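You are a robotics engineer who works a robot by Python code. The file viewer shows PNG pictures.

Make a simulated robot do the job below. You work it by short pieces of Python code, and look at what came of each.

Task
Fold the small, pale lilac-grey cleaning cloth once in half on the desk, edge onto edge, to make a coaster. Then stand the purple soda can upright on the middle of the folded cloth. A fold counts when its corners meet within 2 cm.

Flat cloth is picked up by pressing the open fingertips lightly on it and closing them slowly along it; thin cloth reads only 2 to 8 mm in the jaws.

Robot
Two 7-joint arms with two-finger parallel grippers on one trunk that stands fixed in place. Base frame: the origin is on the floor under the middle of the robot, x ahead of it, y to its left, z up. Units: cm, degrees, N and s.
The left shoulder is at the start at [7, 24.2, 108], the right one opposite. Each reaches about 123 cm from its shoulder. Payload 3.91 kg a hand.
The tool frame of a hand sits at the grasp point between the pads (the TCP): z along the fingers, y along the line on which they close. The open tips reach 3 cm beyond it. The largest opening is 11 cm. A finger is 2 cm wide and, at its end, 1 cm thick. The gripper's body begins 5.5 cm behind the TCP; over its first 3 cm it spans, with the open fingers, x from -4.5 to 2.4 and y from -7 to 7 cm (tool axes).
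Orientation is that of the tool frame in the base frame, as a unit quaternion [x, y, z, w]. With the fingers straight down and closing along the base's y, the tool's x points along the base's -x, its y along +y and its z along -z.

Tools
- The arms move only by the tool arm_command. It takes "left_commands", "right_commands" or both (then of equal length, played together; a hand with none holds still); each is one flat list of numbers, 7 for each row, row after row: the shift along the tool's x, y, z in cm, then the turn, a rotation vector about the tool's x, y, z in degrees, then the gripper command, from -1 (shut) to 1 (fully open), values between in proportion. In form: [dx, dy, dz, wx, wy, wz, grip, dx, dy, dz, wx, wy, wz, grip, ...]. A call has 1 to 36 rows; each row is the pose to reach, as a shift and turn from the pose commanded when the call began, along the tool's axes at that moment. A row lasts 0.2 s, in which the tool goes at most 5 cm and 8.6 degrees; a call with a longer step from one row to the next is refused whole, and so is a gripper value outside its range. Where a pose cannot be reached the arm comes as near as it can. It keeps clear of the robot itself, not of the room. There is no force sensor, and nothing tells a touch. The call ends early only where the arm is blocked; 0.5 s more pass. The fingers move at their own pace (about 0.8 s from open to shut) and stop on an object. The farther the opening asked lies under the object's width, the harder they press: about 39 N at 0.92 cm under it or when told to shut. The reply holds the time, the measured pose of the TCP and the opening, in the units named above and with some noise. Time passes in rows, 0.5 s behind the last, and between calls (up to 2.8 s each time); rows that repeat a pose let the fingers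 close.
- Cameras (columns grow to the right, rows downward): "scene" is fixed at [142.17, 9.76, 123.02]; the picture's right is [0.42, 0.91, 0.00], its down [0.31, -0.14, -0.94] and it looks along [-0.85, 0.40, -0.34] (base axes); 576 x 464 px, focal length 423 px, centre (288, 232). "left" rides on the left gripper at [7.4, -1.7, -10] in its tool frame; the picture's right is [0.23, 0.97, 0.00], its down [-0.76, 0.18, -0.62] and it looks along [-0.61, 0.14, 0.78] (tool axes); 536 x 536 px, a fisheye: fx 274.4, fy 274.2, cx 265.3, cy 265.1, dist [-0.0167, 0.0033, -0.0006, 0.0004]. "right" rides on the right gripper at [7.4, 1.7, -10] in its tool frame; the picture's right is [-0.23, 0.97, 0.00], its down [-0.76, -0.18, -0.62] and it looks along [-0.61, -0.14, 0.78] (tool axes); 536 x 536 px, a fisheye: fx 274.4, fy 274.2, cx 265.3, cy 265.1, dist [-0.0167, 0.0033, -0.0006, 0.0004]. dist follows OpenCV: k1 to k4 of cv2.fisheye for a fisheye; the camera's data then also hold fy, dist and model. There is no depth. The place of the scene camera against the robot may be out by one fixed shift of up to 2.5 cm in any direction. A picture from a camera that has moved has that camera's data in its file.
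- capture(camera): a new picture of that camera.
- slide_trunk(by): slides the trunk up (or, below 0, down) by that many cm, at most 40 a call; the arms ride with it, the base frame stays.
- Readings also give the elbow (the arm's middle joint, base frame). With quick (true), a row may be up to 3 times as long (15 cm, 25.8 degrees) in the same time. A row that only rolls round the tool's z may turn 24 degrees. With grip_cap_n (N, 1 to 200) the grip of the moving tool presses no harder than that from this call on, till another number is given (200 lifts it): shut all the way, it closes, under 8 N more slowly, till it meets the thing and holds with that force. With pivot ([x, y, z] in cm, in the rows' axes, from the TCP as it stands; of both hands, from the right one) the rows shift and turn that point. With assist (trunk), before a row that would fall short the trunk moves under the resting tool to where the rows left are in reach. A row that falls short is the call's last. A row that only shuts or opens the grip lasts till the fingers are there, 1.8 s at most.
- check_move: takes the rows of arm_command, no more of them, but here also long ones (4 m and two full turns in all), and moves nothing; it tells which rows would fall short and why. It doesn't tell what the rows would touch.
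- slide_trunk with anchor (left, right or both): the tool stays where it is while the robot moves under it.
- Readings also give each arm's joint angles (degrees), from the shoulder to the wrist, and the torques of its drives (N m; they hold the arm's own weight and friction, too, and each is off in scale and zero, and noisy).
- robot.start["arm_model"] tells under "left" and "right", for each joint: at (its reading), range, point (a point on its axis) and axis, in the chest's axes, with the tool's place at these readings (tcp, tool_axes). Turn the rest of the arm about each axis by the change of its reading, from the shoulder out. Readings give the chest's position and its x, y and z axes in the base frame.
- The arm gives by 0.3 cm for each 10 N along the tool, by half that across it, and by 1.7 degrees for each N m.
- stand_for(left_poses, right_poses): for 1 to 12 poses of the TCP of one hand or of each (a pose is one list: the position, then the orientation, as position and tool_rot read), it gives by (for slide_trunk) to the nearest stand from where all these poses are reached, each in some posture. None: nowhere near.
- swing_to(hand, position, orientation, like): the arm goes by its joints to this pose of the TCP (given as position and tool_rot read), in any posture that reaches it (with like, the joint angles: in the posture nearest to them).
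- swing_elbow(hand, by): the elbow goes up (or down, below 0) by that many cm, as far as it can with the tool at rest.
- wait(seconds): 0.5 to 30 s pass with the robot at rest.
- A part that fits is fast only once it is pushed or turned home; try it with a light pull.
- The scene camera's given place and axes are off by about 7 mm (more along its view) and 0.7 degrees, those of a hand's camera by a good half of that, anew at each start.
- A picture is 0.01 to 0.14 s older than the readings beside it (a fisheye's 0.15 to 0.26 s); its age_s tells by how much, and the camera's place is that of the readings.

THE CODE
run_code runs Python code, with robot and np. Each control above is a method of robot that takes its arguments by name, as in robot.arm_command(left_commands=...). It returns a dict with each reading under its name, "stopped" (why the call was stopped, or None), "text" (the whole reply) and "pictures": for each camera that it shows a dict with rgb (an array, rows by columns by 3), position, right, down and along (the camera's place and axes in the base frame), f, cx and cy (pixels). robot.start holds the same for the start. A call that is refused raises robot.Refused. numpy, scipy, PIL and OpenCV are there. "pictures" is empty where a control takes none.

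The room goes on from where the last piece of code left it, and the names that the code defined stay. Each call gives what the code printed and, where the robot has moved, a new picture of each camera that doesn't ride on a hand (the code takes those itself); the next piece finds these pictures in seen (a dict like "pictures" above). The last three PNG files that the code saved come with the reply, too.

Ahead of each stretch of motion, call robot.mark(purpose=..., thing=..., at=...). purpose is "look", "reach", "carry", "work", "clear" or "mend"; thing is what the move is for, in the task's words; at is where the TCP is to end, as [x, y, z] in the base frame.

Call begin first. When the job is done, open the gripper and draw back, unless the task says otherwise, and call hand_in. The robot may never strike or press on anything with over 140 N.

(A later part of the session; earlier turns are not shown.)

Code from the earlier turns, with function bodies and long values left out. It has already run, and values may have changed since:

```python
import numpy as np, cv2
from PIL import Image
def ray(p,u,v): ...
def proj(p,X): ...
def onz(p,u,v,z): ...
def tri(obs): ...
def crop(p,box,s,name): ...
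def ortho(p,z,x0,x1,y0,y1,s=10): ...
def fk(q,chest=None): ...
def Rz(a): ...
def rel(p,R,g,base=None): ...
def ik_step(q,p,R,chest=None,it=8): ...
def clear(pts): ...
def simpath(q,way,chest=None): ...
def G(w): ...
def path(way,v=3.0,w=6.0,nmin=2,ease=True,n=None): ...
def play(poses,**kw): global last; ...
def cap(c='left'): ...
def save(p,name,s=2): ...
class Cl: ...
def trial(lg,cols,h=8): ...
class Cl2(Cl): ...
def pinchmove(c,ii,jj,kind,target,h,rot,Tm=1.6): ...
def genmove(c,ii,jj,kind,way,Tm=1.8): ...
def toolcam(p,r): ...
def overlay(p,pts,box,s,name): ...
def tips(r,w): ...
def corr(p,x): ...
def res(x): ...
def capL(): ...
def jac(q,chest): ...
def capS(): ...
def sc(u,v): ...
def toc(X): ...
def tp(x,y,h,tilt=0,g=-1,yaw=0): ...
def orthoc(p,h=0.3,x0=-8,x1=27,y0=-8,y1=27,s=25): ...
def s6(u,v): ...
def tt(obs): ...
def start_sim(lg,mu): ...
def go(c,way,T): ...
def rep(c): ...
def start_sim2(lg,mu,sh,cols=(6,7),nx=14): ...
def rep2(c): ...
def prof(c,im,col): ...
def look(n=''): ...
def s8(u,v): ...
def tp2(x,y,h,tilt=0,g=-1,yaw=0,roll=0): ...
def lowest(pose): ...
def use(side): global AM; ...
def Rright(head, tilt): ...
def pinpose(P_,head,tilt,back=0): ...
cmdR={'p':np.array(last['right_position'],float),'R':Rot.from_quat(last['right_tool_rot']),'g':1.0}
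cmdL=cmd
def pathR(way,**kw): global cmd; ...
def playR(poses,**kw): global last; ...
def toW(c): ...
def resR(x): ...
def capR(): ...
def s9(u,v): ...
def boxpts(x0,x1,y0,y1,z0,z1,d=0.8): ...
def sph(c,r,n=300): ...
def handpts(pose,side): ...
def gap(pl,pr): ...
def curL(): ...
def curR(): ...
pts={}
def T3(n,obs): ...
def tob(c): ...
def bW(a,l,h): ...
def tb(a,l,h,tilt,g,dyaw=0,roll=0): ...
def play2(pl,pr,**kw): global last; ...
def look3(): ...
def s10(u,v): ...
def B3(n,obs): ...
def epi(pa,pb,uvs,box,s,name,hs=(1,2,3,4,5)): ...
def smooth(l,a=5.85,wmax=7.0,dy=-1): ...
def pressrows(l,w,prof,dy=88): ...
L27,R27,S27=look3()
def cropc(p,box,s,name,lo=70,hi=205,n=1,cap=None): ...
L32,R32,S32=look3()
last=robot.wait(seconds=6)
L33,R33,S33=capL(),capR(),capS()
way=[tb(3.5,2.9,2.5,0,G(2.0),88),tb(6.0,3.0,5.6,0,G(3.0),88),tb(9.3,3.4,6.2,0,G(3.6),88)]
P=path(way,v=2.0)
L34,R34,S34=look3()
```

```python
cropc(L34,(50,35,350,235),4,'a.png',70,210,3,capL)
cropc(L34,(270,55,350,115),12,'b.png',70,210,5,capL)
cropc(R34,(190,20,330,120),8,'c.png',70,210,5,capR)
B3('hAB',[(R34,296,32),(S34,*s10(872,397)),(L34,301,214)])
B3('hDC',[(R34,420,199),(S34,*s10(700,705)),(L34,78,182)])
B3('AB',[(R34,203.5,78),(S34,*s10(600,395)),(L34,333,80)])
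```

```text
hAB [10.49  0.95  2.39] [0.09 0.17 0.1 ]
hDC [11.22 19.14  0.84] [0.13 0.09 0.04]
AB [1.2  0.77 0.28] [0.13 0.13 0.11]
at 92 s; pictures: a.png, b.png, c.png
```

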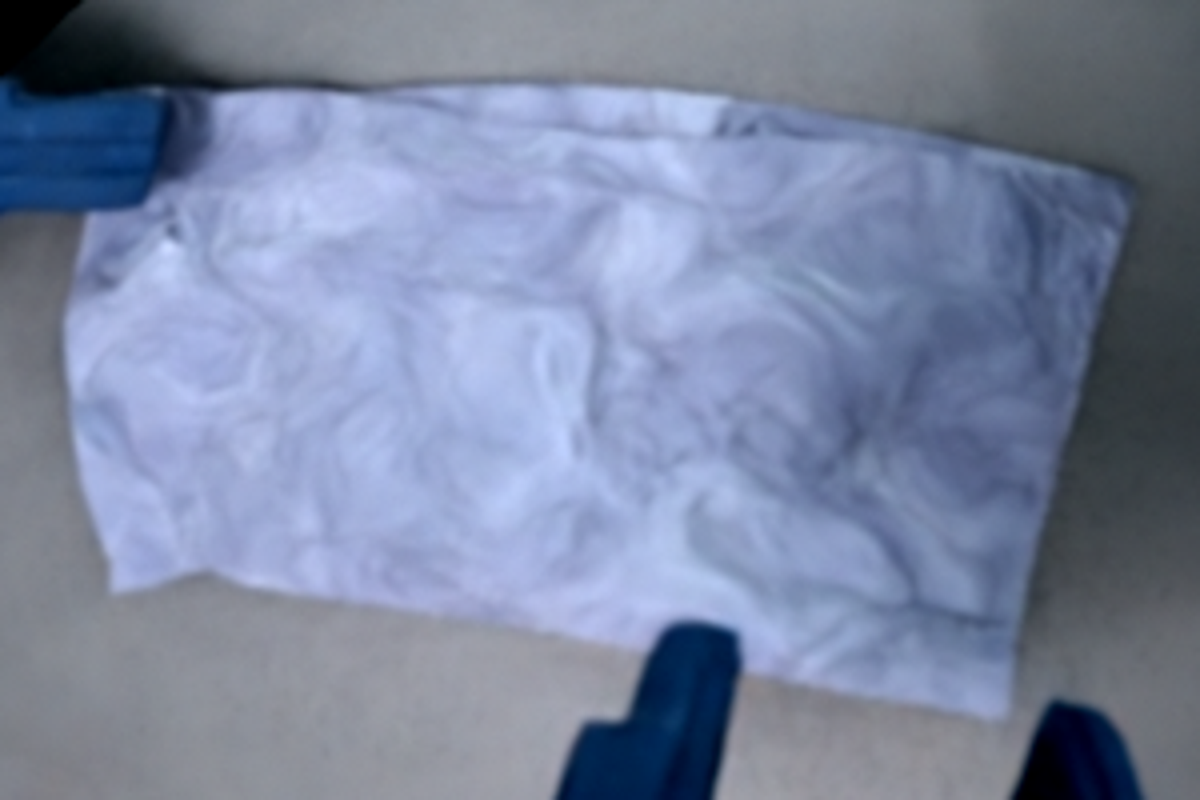

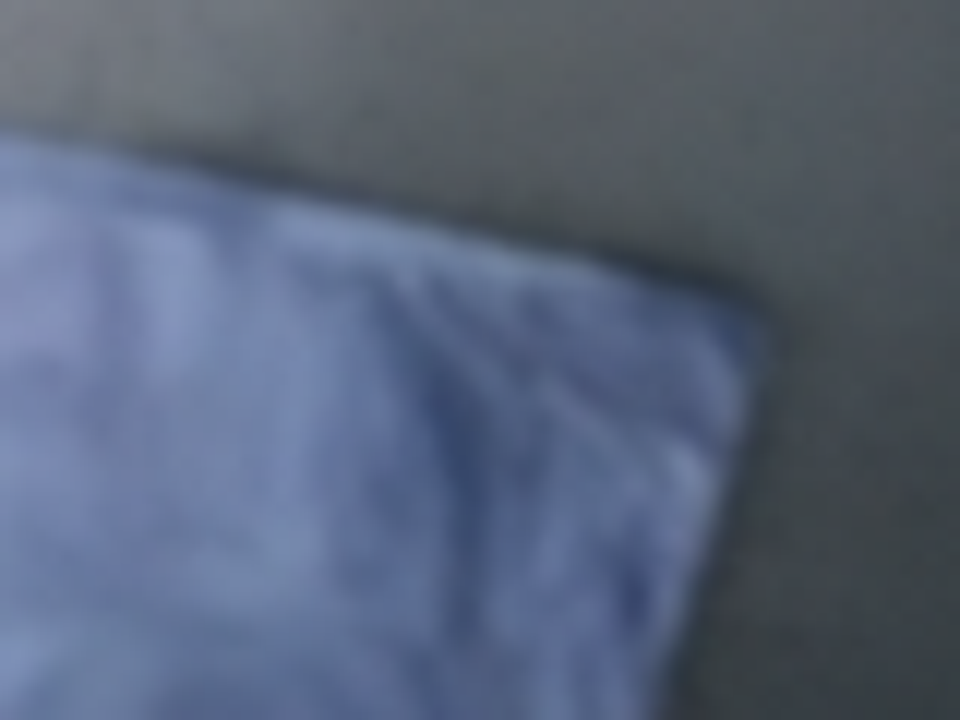

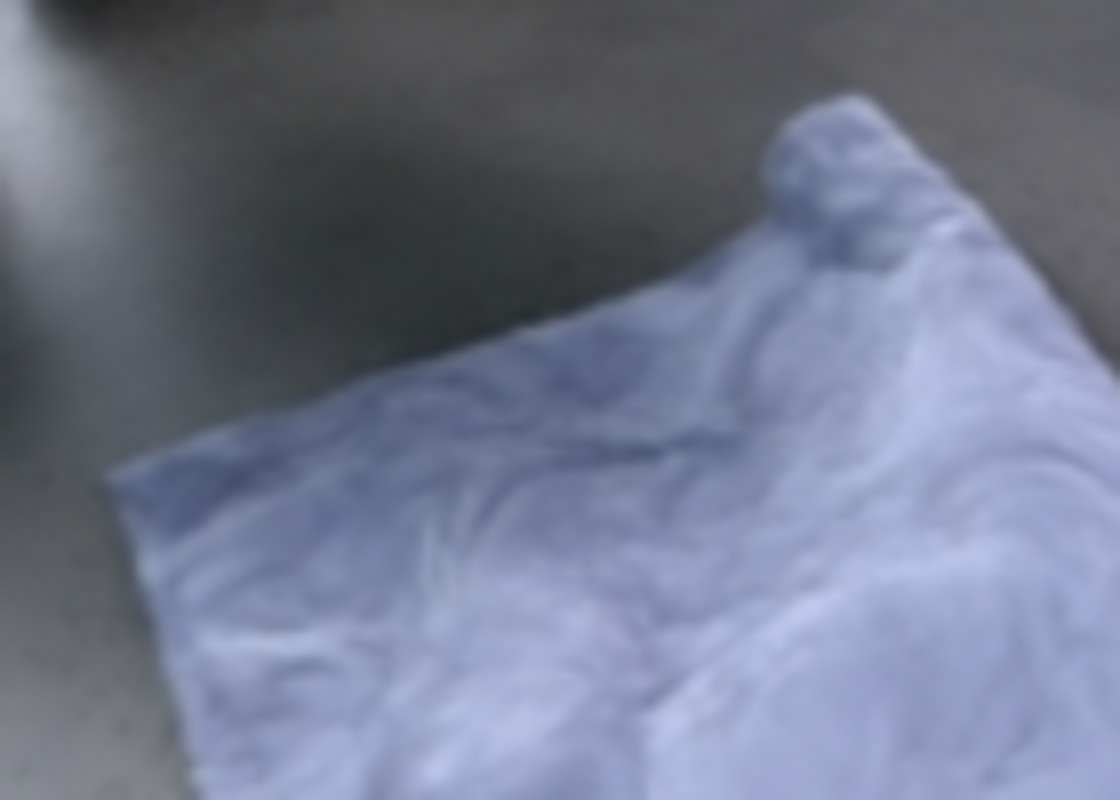

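```python
way=[tb(9.9,3.7,3.0,0,G(3.6),88),tb(10.5,3.45,-0.2,0,G(3.6),88)]
P=path(way,v=1.5)
P=P+[P[-1]]*3
robot.mark(purpose='work',thing='cleaning cloth',at=[float(x) for x in way[-1][0]])
play(P)
L35,R35,S35=look3()
```

```text
stopped None t 93.5 pos [65.29, 68.85, 78.07] err [-0.15  0.    0.27] rot err [0.  0.  0.1] w 3.57
 elbow [27.68, 68.11, 132.32] q [-33.8, 126.3, -7.2, 99.4, 121.9, -44.5, 40.6] tau [27.08, 33.22, 12.1, -5.11, -0.01, 0.05, 0.26] chest [0.86, 0.72, 107.77]
at 94 s; pictures: scene, a.png, b.png, c.png
```

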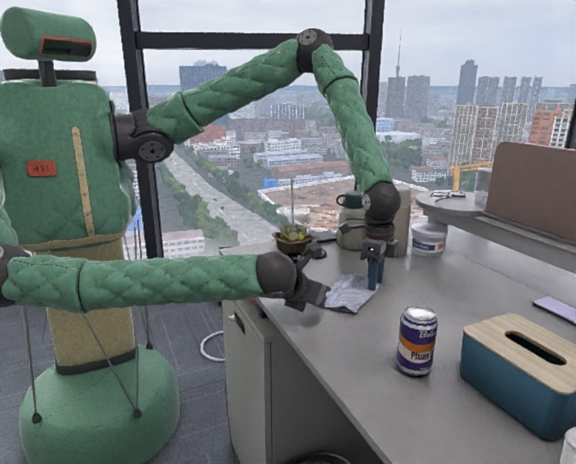

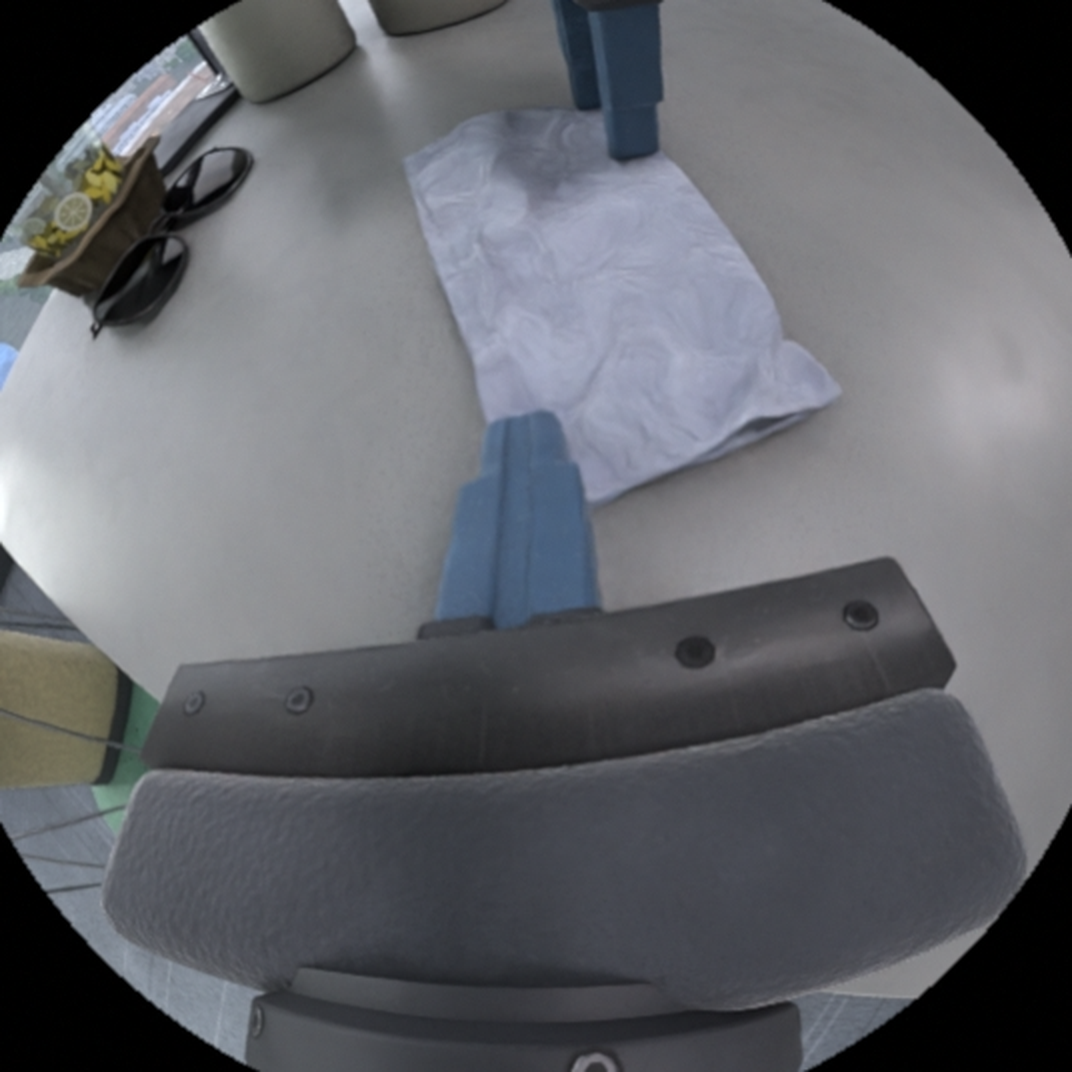

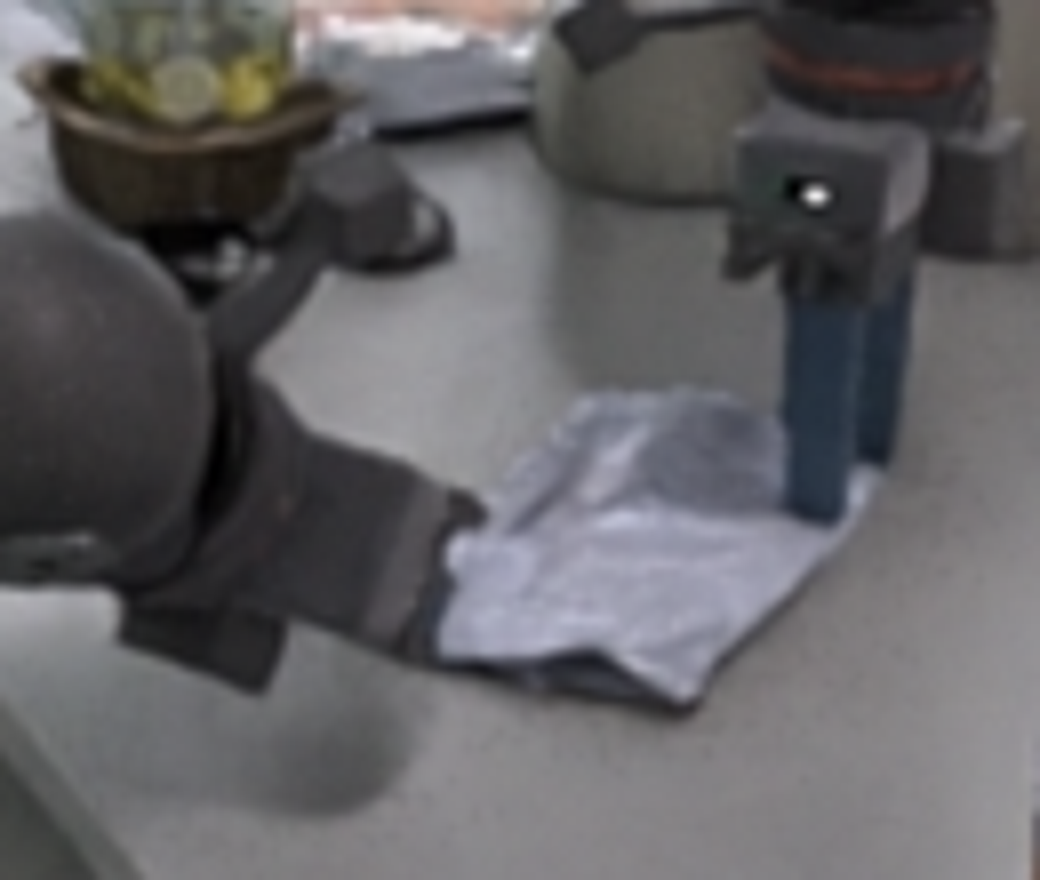

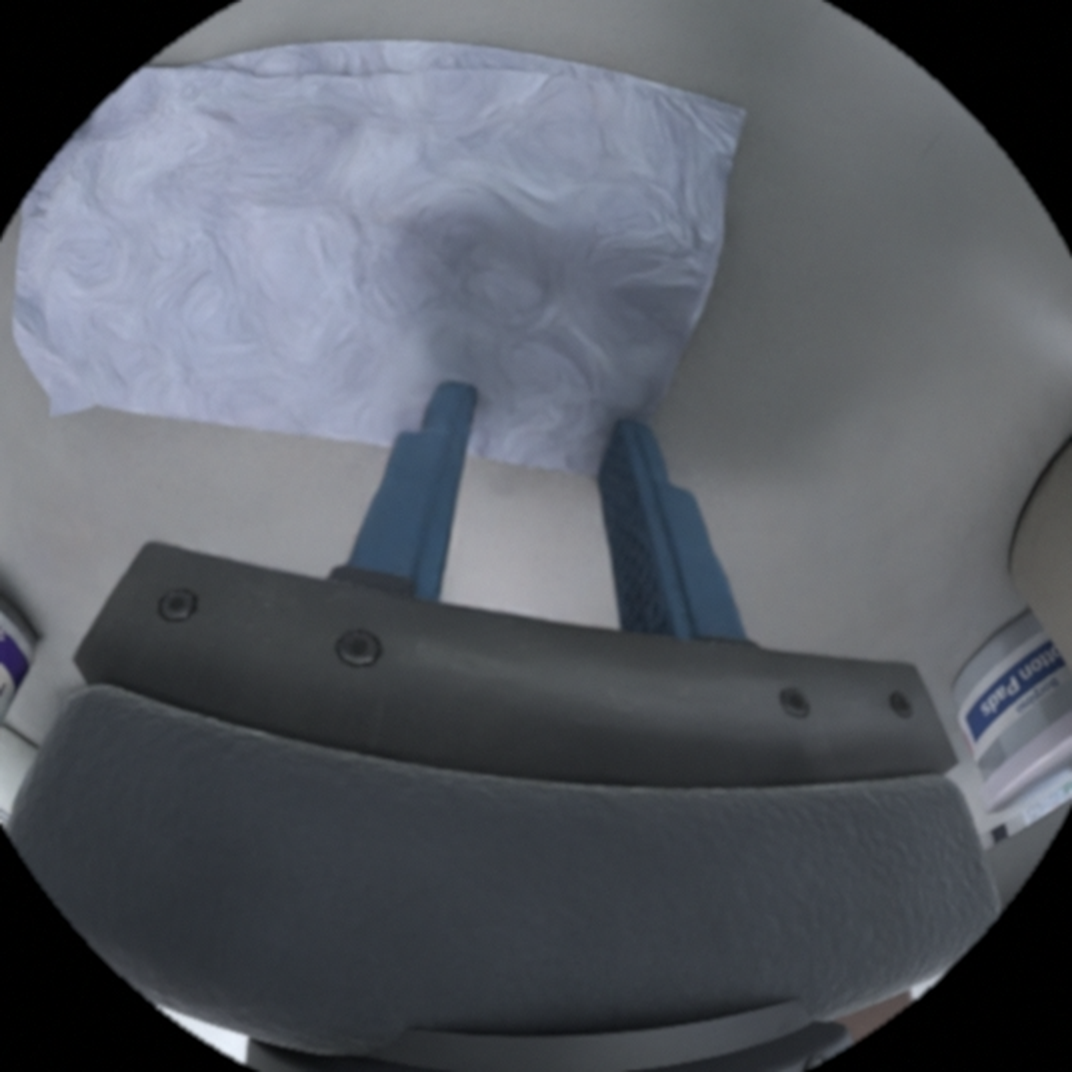

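```python
def avg(cap,n=4):
    ps=[cap() for _ in range(n)];p=dict(ps[0]);p['rgb']=np.mean([q['rgb'].astype(float) for q in ps],0).astype(np.uint8);return p
Sa=avg(capS,6)
def drawcan(p,box,s,x,y,r=3.3,H=11.5,z0=75):
    im=np.array(Image.fromarray(p['rgb']).crop(box).resize(((box[2]-box[0])*s,(box[3]-box[1])*s),Image.BICUBIC))
    th=np.linspace(0,2*np.pi,40)
    for rr,z,col in ((r*0.78,z0,(255,0,0)),(r,z0+0.8,(0,255,0)),(r,z0+H-1.4,(0,255,0)),(r*0.82,z0+H,(255,0,0))):
        q=proj(p,np.c_[x+rr*np.cos(th),y+rr*np.sin(th),np.full(40,z)])
        for u,v in q: cv2.circle(im,(int((u+.5-box[0])*s),int((v+.5-box[1])*s)),1,col,-1)
    return im
Image.fromarray(drawcan(Sa,(385,295,450,385),10,94.3,57)).save('a.png')
Image.fromarray(np.hstack([drawcan(L34,(0,250,70,380),7,94.3,57),drawcan(L27,(0,250,70,380),7,94.3,57)])).save('b.png')
Image.fromarray(drawcan(R27,(480,190,536,290),8,94.3,57)).save('c.png')
```

```text
at 94 s; pictures: a.png, b.png, c.png
```

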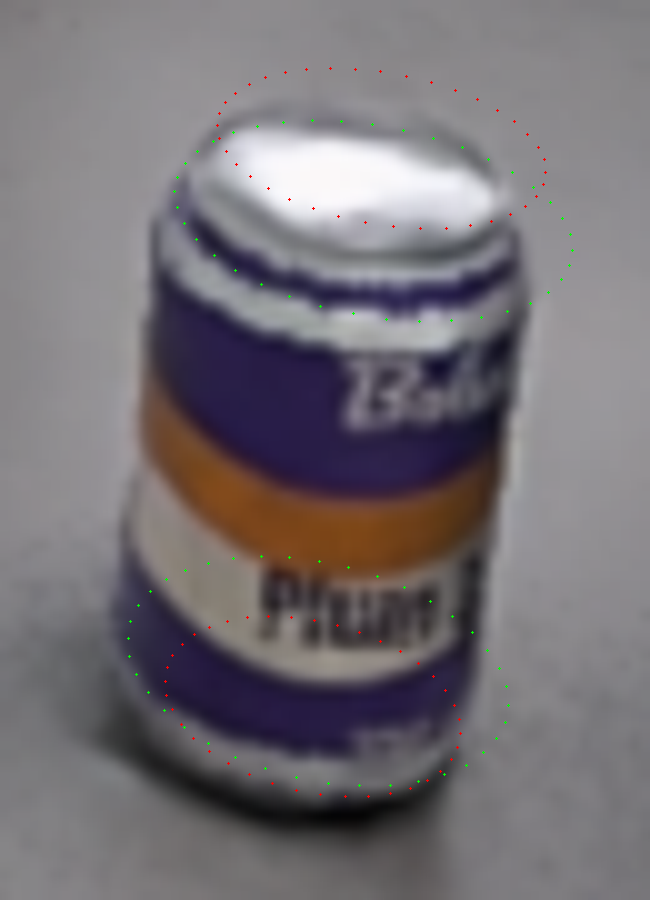

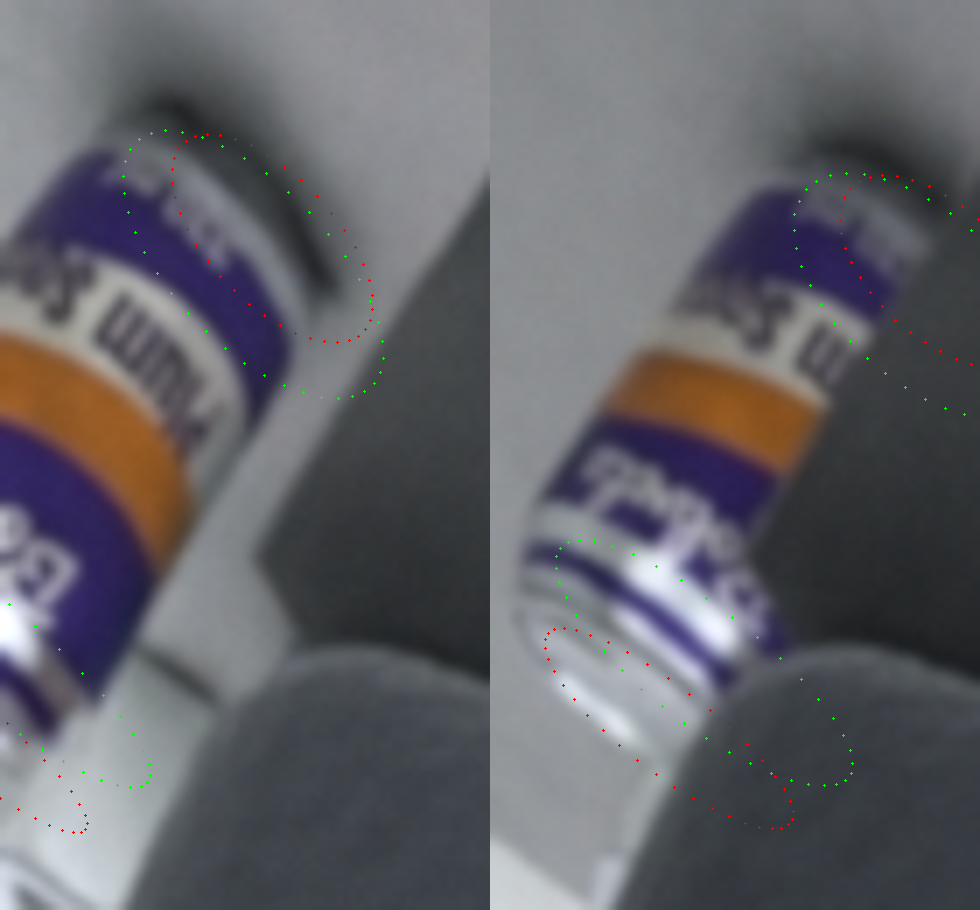

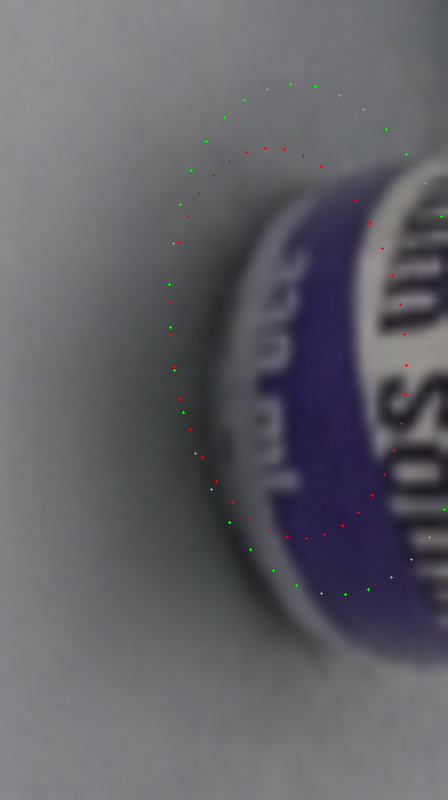

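```python
from scipy.optimize import least_squares
def cp(o,s,uv): return (o[0]+uv[0]/s-.5,o[1]+uv[1]/s-.5)
sil=[(Sa,cp((385,295),10,uv)) for uv in [(150,290),(139,420),(120,570),(526,310),(501,470),(478,620)]]
sil+=[(L34,cp((0,250),7,uv)) for uv in [(252,420),(203,510),(160,590),(108,690),(25,220),(62,170)]]
sil+=[(L27,cp((0,250),7,uv)) for uv in [(238,220),(148,360),(108,425),(58,500)]]
sil+=[(R27,cp((480,190),8,uv)) for uv in [(400,163),(425,665)]]
def res(x):
    out=[]
    for p,(u,v) in sil:
        o,d=ray(p,u,v);d2=d[:2]/np.linalg.norm(d[:2]);w=x[:2]-o[:2]
        out.append(abs(w[0]*d2[1]-w[1]*d2[0])-x[2])
    return out
f=least_squares(res,[94.5,56,3.2]);print(f.x.round(2),np.round(f.fun,2))
cx,cy,cr=f.x
Image.fromarray(drawcan(Sa,(385,295,450,385),10,cx,cy,cr,11.5)).save('a.png')
Image.fromarray(np.hstack([drawcan(L34,(0,250,70,380),7,cx,cy,cr),drawcan(L27,(0,250,70,380),7,cx,cy,cr)])).save('b.png')
# tissue box corners
for uv,z in [((463,327),83),((510,312),83),((461,372),75),((548,440),75),((562,385),83)]: print(uv,onz(Sa,*uv,z).round(1))
print(robot.start['arm_model']['left'])
```

```text
[94.77 55.86  3.  ] [-0.   -0.04  0.01  0.12  0.08  0.04 -0.25 -0.13 -0.05  0.01  0.04  0.1
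  0.16 -0.03 -0.1  -0.09  0.23 -0.1 ]
(463, 327) [97.5 63.7 83. ]
(510, 312) [97.3 75.6 83. ]
(461, 372) [99.2 63.  75. ]
(548, 440) [115.6  62.8  75. ]
(562, 385) [114.4  64.9  83. ]
{'at': [-8.82, 78.23, 33.31, 123.82, 93.17, -116.32, 30.16], 'range': [[-66.0, 170.0], [-23.0, 147.0], [-147.0, 147.0], [2.0, 144.0], [-164.0, 164.0], [-115.0, 115.0], [-172.0, 172.0]], 'point': [[6.13, 15.15, 0.19], [6.13, 23.81, 0.22], [5.65, 39.71, -2.99], [7.88, 77.21, -8.96], [21.94, 73.21, -1.51], [48.02, 57.82, 13.82], [48.1, 57.87, 8.32]], 'axis': [[0.0, -1.0, -0.004], [0.9894, 0.0006, -0.1454], [0.0297, -0.9798, 0.1979], [0.4244, -0.1669, -0.89], [-0.7684, 0.4535, -0.4515], [-0.5017, -0.8649, -0.0149], [-0.0153, -0.0083, 0.9998]], 'slides': [False, False, False, False, False, False, False], 'tcp': [48.31, 57.98, -5.18], 'tool_axes': [[-0.9999, -0.0006, -0.0153], [-0.0008, 1.0, 0.0083], [0.0153, 0.0083, -0.9998]]}
at 94 s; pictures: a.png, b.png
```

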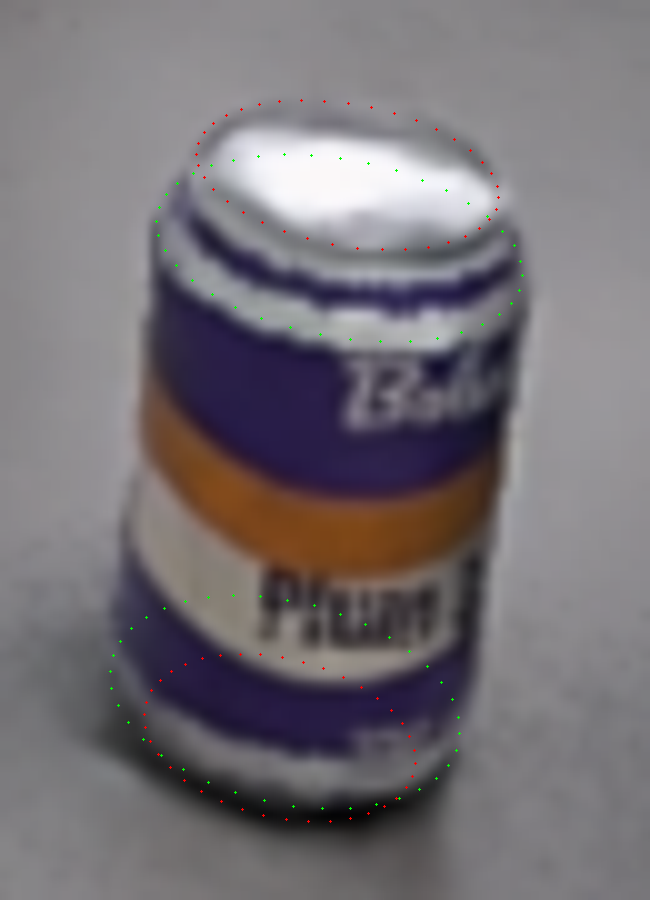

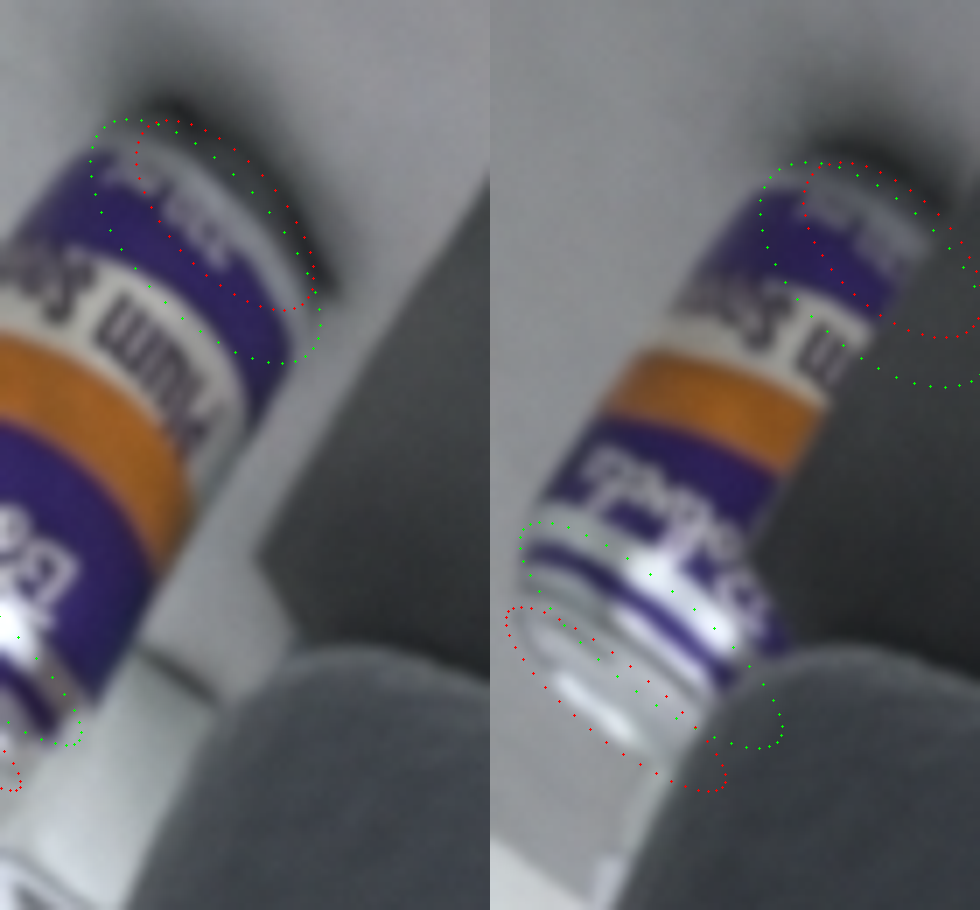

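```python
CAN=np.array([cx,cy])
RL=cmdL['R']
wl=[tb(10.5,3.45,3.0,0,G(3.8),88),(np.array([66.5,67.8,85.5]),RL,G(5.0)),(np.array([69.5,65.5,89.0]),RL,G(6.0))]
wr=[pinpose(bW(2.25,18.2,2.5),118,53),pinpose(bW(2.6,20.5,6.0),115,44),pinpose(bW(3.0,24.0,8.5),113,36)]
use('left')
pl=path(wl,n=9);pr=pathR(wr,n=9)
print([gap(a,b)[0] for a,b in zip(pl,pr)][::2])
print(robot.check_move(left_commands=[float(x) for p in pl for x in rel(*p,base=cmdL)],right_commands=[float(x) for p in pr for x in rel(*p,base=cmdR)])['text'][:300])
robot.mark(purpose='clear',thing='cleaning cloth',at=[float(x) for x in wl[-1][0]])
play2(pl,pr)
L36,R36,S36=look3()
```

```text
[(10.6, 'body', 'fing'), (11.0, 'body', 'fing'), (10.3, 'body', 'cam'), (9.0, 'body', 'cam'), (8.0, 'body', 'cam')]
every row is in reach
left [69.44, 65.43, 89.2] err [-0.06 -0.07  0.2 ] rot [-0.3  0.  -0. ] w 5.95 q [-28.2, 130.6, -3.8, 98.4, 127.4, -53.1, 40.4] tau [26.8, 32.51, 13.88, -7.7, 0.2, 0.12, 0.1]
right [72.34, 46.96, 86.7] err [ 0.02 -0.09  0.21] rot [ 0.1 -0.3 -0.1] w 0.0 q [83.6, -9.9, -86.8, 65.6, 105.6, -62.9, 136.7] tau [56.2, -3.17, 20.21, 2.45, 0.58, 0.29, 0.14]
stopped None t 95.8 chest [1.06, 0.71, 108.0] {'big': 28.9, 'green': 32.0, 'straw': 29.2, 'cup': 34.9}
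at 96 s; pictures: scene, a.png, b.png, c.png
```

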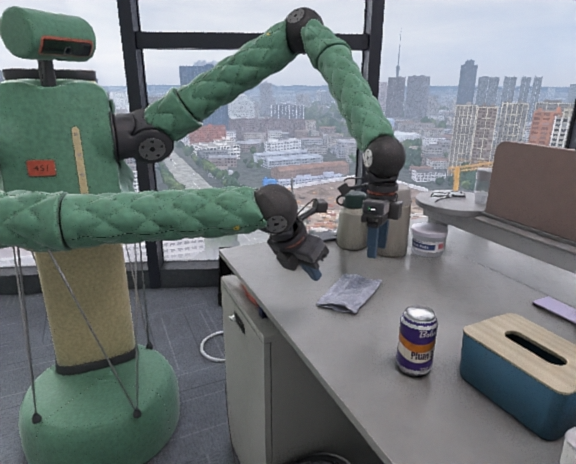

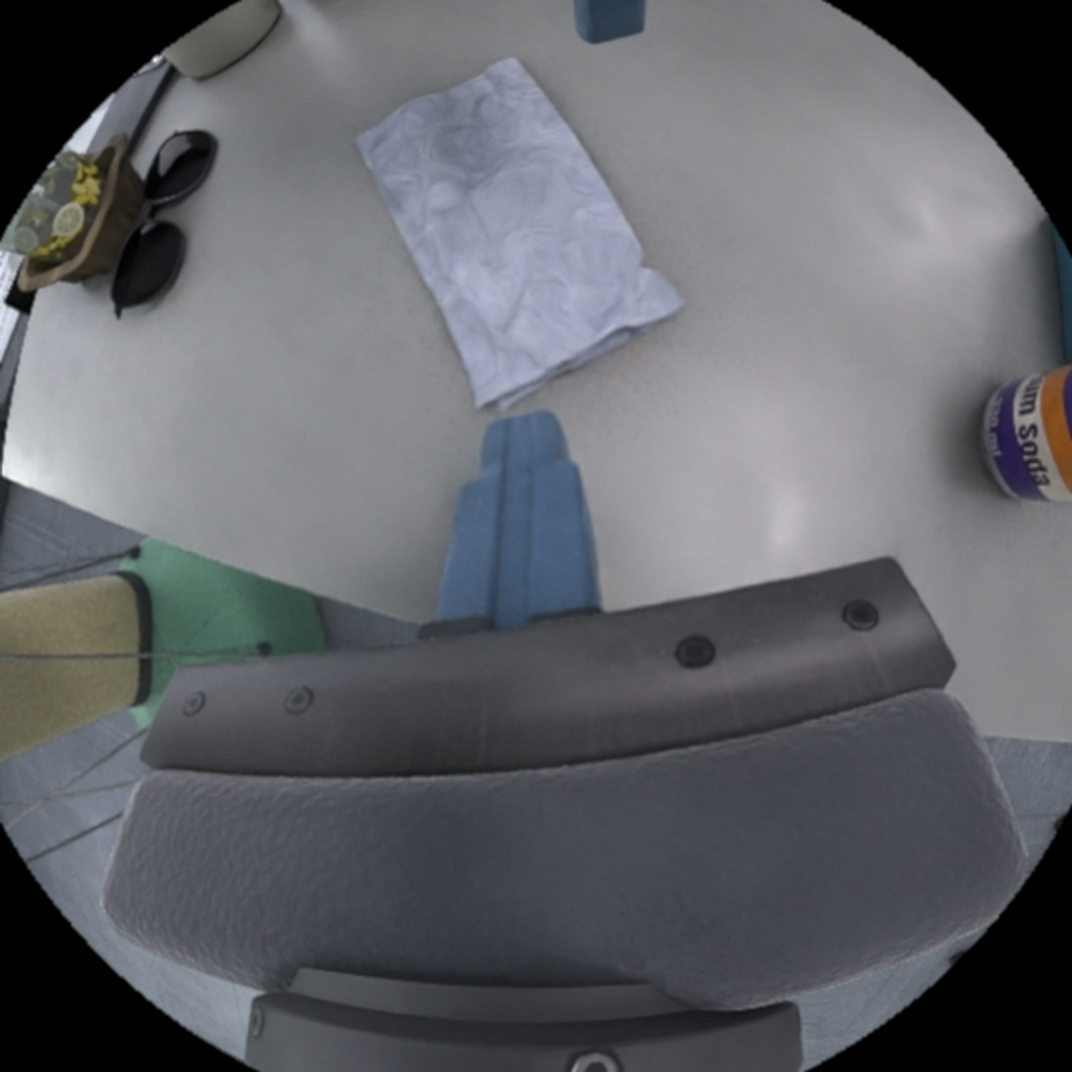

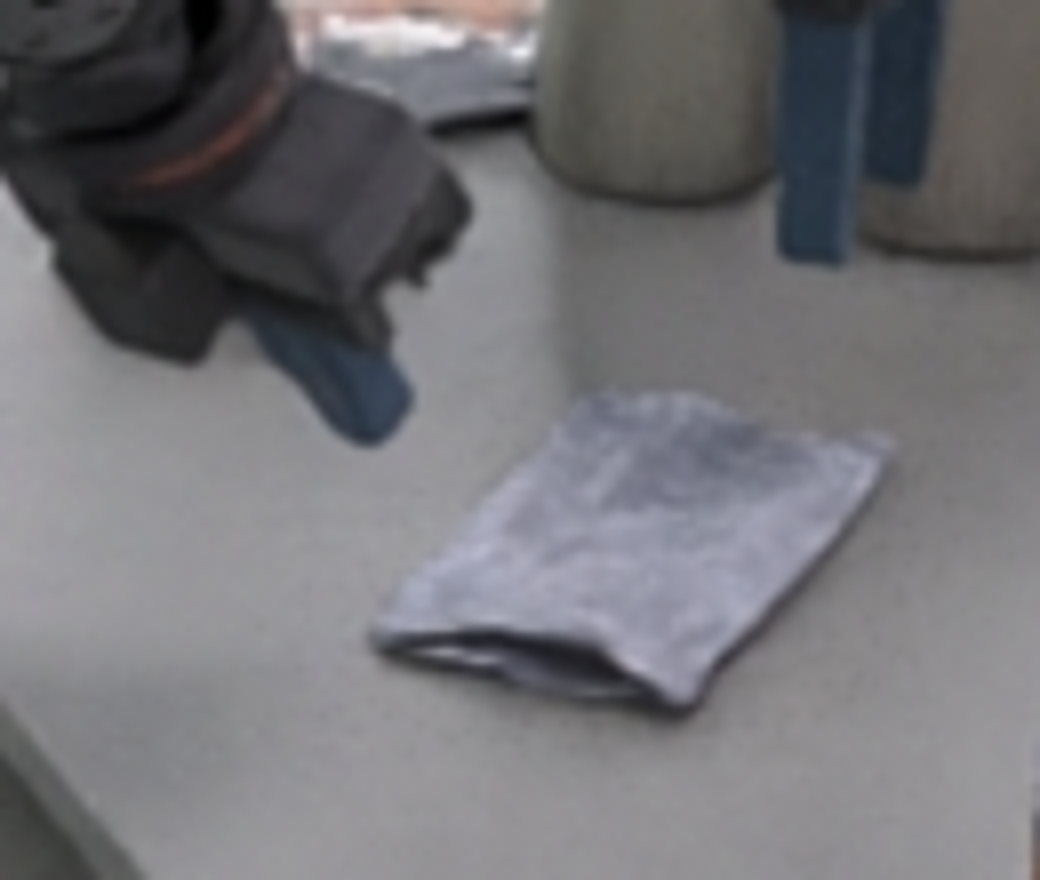

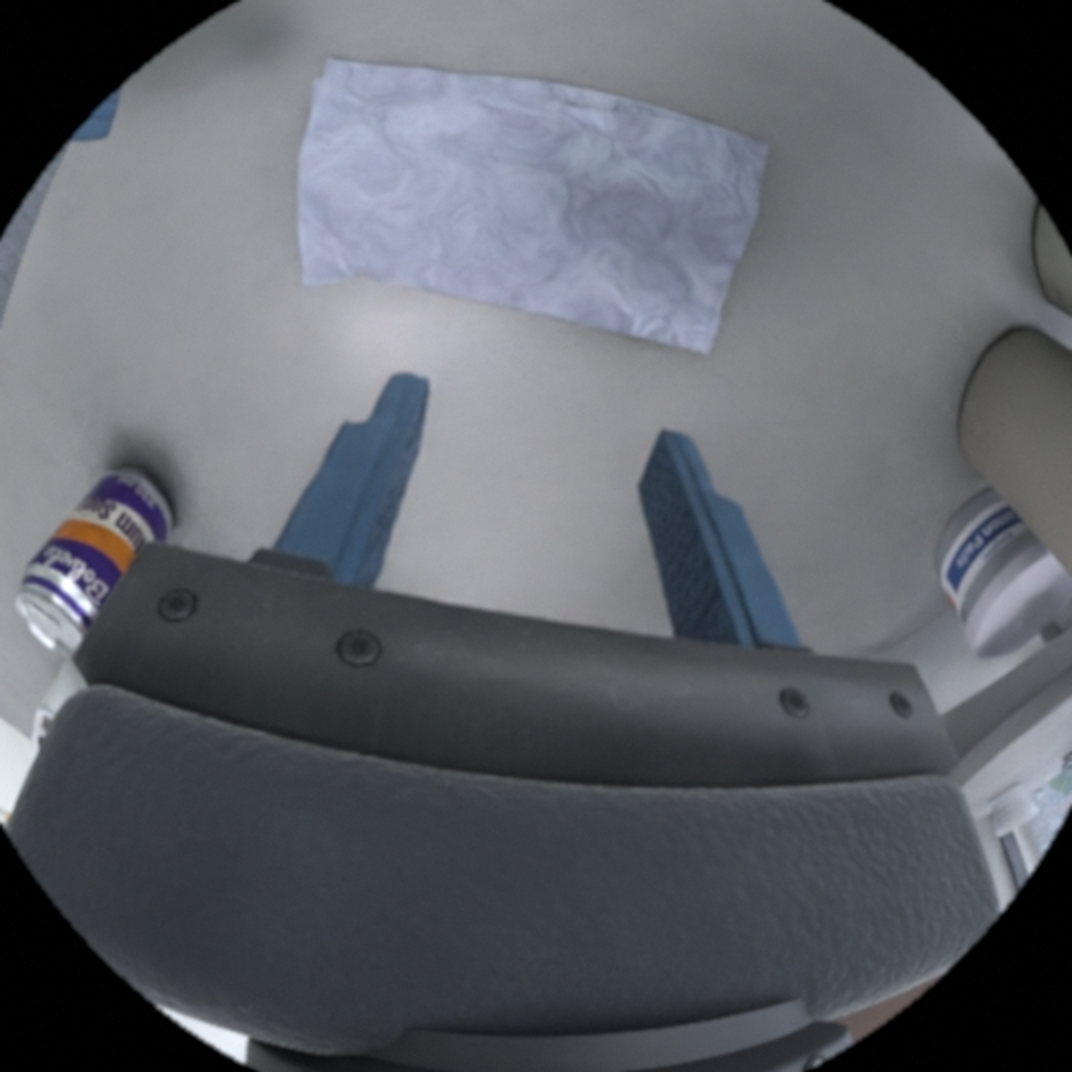

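```python
L36=avg(capL,4);R36=avg(capR,4);S36=avg(capS,4)
cropc(L36,(135,15,205,75),14,'a.png',70,210)
cropc(R36,(215,150,315,220),11,'b.png',70,210)
cropc(L36,(340,45,400,105),14,'c.png',70,210)
B3('C',[(L36,163.5,28.5),(R36,238,203.5)])
B3('D',[(L36,157,40),(R36,250.5,205)])
B3('AB',[(L36,384,71),(R36,177.5,69)])
B3('hAB',[(L36,354,176),(R36,258,28),(S36,*s10(892,440))])
B3('hDC',[(L36,151,142),(R36,342.5,151),(S36,*s10(690,705))])
print('C-D',np.linalg.norm(pts['C']-pts['D']).round(2))
```

```text
C [ 1.01 19.36  0.7 ] [0.15 0.15]
D [ 1.99 19.91  0.33] [0.09 0.09]
AB [1.03 0.84 0.38] [0.23 0.23]
hAB [11.25  0.79  0.87] [0.19 0.3  0.15]
hDC [11.26 19.2   0.95] [0.04 0.38 0.39]
C-D 1.17
at 96 s; pictures: a.png, b.png, c.png
```

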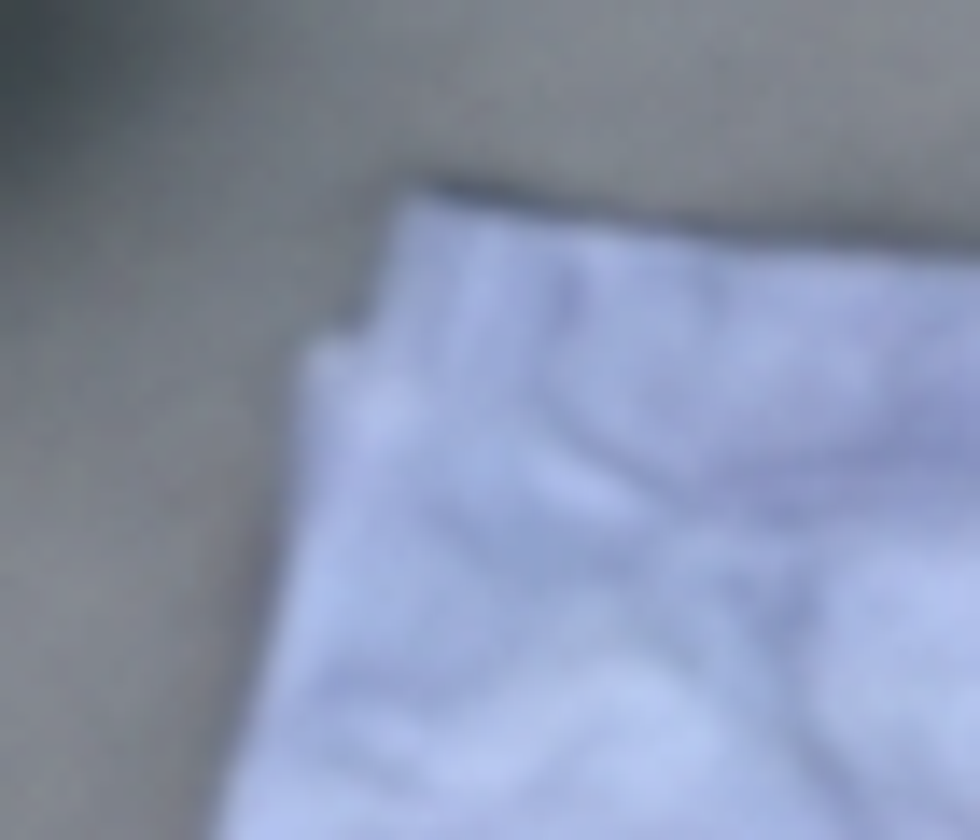

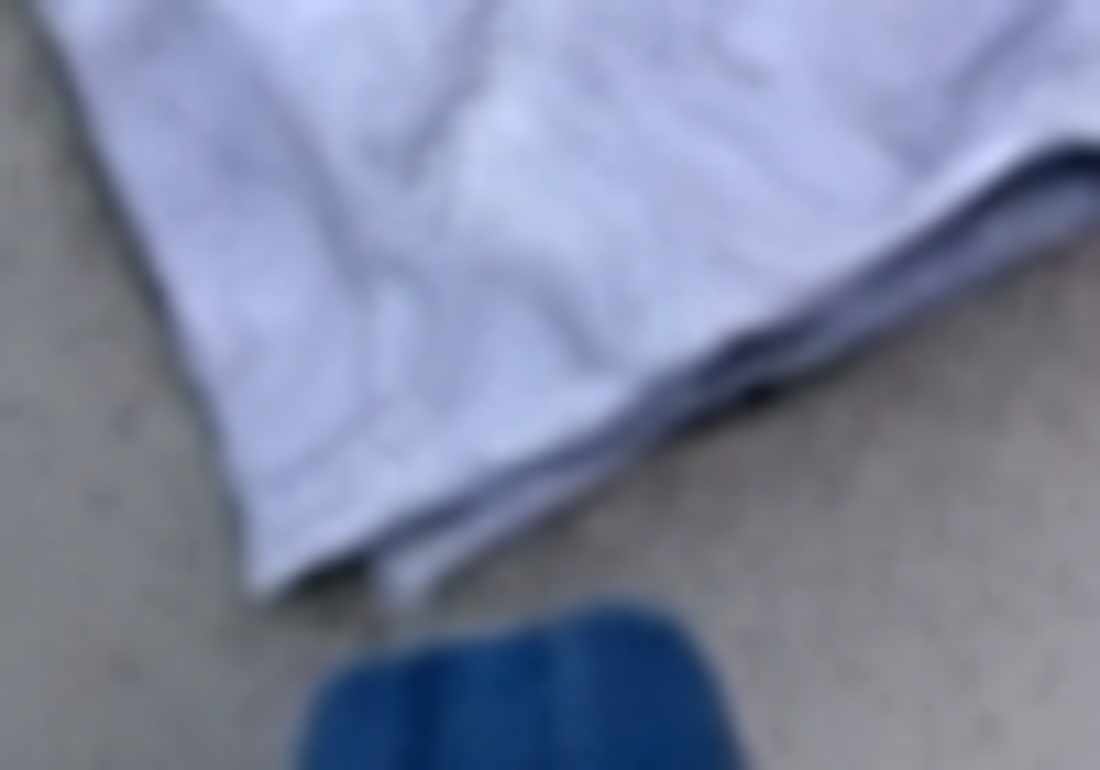

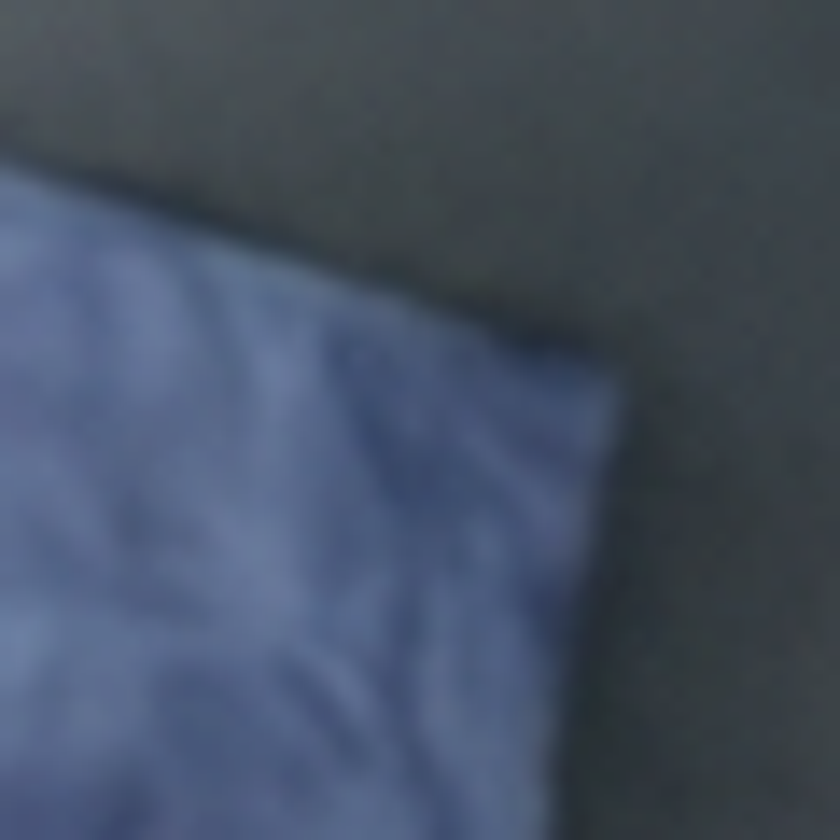

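```python
MID=bW(6.2,10.1,0);print('middle',MID.round(2))
use('left')
wl=[(np.array([80.0,61.8,93.0]),RL,G(8.0)),(np.array([CAN[0]-1.5,CAN[1]+0.5,94.0]),RL,G(9.3)),(np.array([CAN[0],CAN[1],92.0]),RL,G(9.3))]
wr=[(cmdR['p']+np.array([0.5,-7,3.5]),cmdR['R'],-1),(cmdR['p']+np.array([1.0,-14,6.0]),cmdR['R'],-1)]
pl=path(wl,n=10);pr=pathR(wr,n=8);pr+= [pr[-1]]*2
print([gap(a,b)[0] for a,b in zip(pl,pr)][::2])
print(robot.check_move(left_commands=[float(x) for p in pl+[(np.r_[CAN,83.0],RL,1)] for x in rel(*p,base=cmdL)],right_commands=[float(x) for p in pr+[pr[-1]] for x in rel(*p,base=cmdR)])['text'][:300])
q=simpath(np.array(last['left_joint angles']),[(w[0],w[1]) for w in wl]+[(np.r_[CAN,83.0],RL),(np.r_[CAN,90.0],RL),(np.r_[MID[:2],88.0],RL),(np.r_[MID[:2],83.5],RL)],last['chest position'])
```

```text
middle [66.05 60.95 75.  ]
[(8.4, 'body', 'cam'), (9.0, 'cam', 'cam'), (10.5, 'cam', 'cam'), (13.4, 'cam', 'cam'), (15.5, 'cam', 'cam')]
every row is in reach
[80.  61.8 93. ] [-41. 137.   8.  85. 134. -59.  38.] elbow [ 36.  61. 136.] {'big': 36.6, 'green': 39.3, 'straw': 31.9, 'cup': 38.6}
[93.2686154  56.35795002 94.        ] [-55. 146.  19.  65. 142. -66.  35.] elbow [ 47.  54. 131.] {'big': 43.3, 'green': 44.3, 'straw': 30.6, 'cup': 37.0}
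[94.7686154  55.85795002 92.        ] [-58. 147.  19.  62. 142. -65.  35.] elbow [ 48.  53. 129.] {'big': 43.0, 'green': 43.7, 'straw': 29.9, 'cup': 36.3}
[94.7686154  55.85795002 83.        ] [-65. 147.  20.  61. 142. -60.  35.] elbow [ 50.  53. 125.] {'big': 39.7, 'green': 40.9, 'straw': 27.5, 'cup': 34.0}
[94.7686154  55.85795002 90.        ] [-60. 147.  20.  62. 142. -64.  35.] elbow [ 49.  53. 128.] {'big': 42.2, 'green': 43.1, 'straw': 29.4, 'cup': 35.8}
[66.05135991 60.95397271 88.        ] [-28. 132.  -6. 105. 126. -48.  45.] elbow [ 27.  65. 138.] {'big': 29.4, 'green': 31.6, 'straw': 27.3, 'cup': 32.2}
[66.05135991 60.95397271 83.5       ] [-32. 132.  -5. 105. 124. -45.  46.] elbow [ 30.  65. 137.] {'big': 27.2, 'green': 29.3, 'straw': 25.2, 'cup': 29.3}
at 96 s; pictures: scene
```

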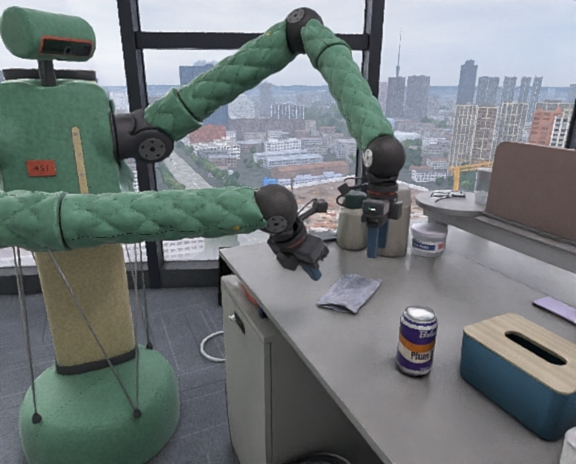

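```python
robot.mark(purpose='reach',thing='purple soda can',at=[float(CAN[0]),float(CAN[1]),83.0])
play2(pl,pr)
print(last['left_elbow'])
L37=avg(capL,3);S37=avg(capS,3);R37=capR()
Image.fromarray(drawcan(L37,(0,0,536,536),2,CAN[0],CAN[1],3.0)).save('a.png')
Image.fromarray(drawcan(S37,(350,220,500,390),6,CAN[0],CAN[1],3.0)).save('b.png')
save(R37,'c.png')
```

```text
left [94.69, 55.74, 92.26] err [-0.08 -0.12  0.26] rot [-0.   0.1 -0. ] w 9.32 q [-59.3, 140.7, 31.4, 64.5, 129.3, -69.6, 40.9] tau [44.8, 15.02, 13.93, -10.22, 0.13, 0.14, 0.06]
right [73.32, 32.98, 92.81] err [ 0.   -0.07  0.32] rot [ 0.1 -0.3 -0.1] w 0.0 q [86.6, 5.0, -84.4, 81.9, 107.6, -65.7, 139.4] tau [57.21, -2.68, 22.43, 1.88, 0.54, 0.21, -0.02]
stopped None t 99.0 chest [1.31, 0.46, 108.01] {'big': 40.0, 'green': 40.2, 'straw': 27.5, 'cup': 34.7}
[45.59, 57.32, 127.2]
at 99 s; pictures: scene, a.png, b.png, c.png
```

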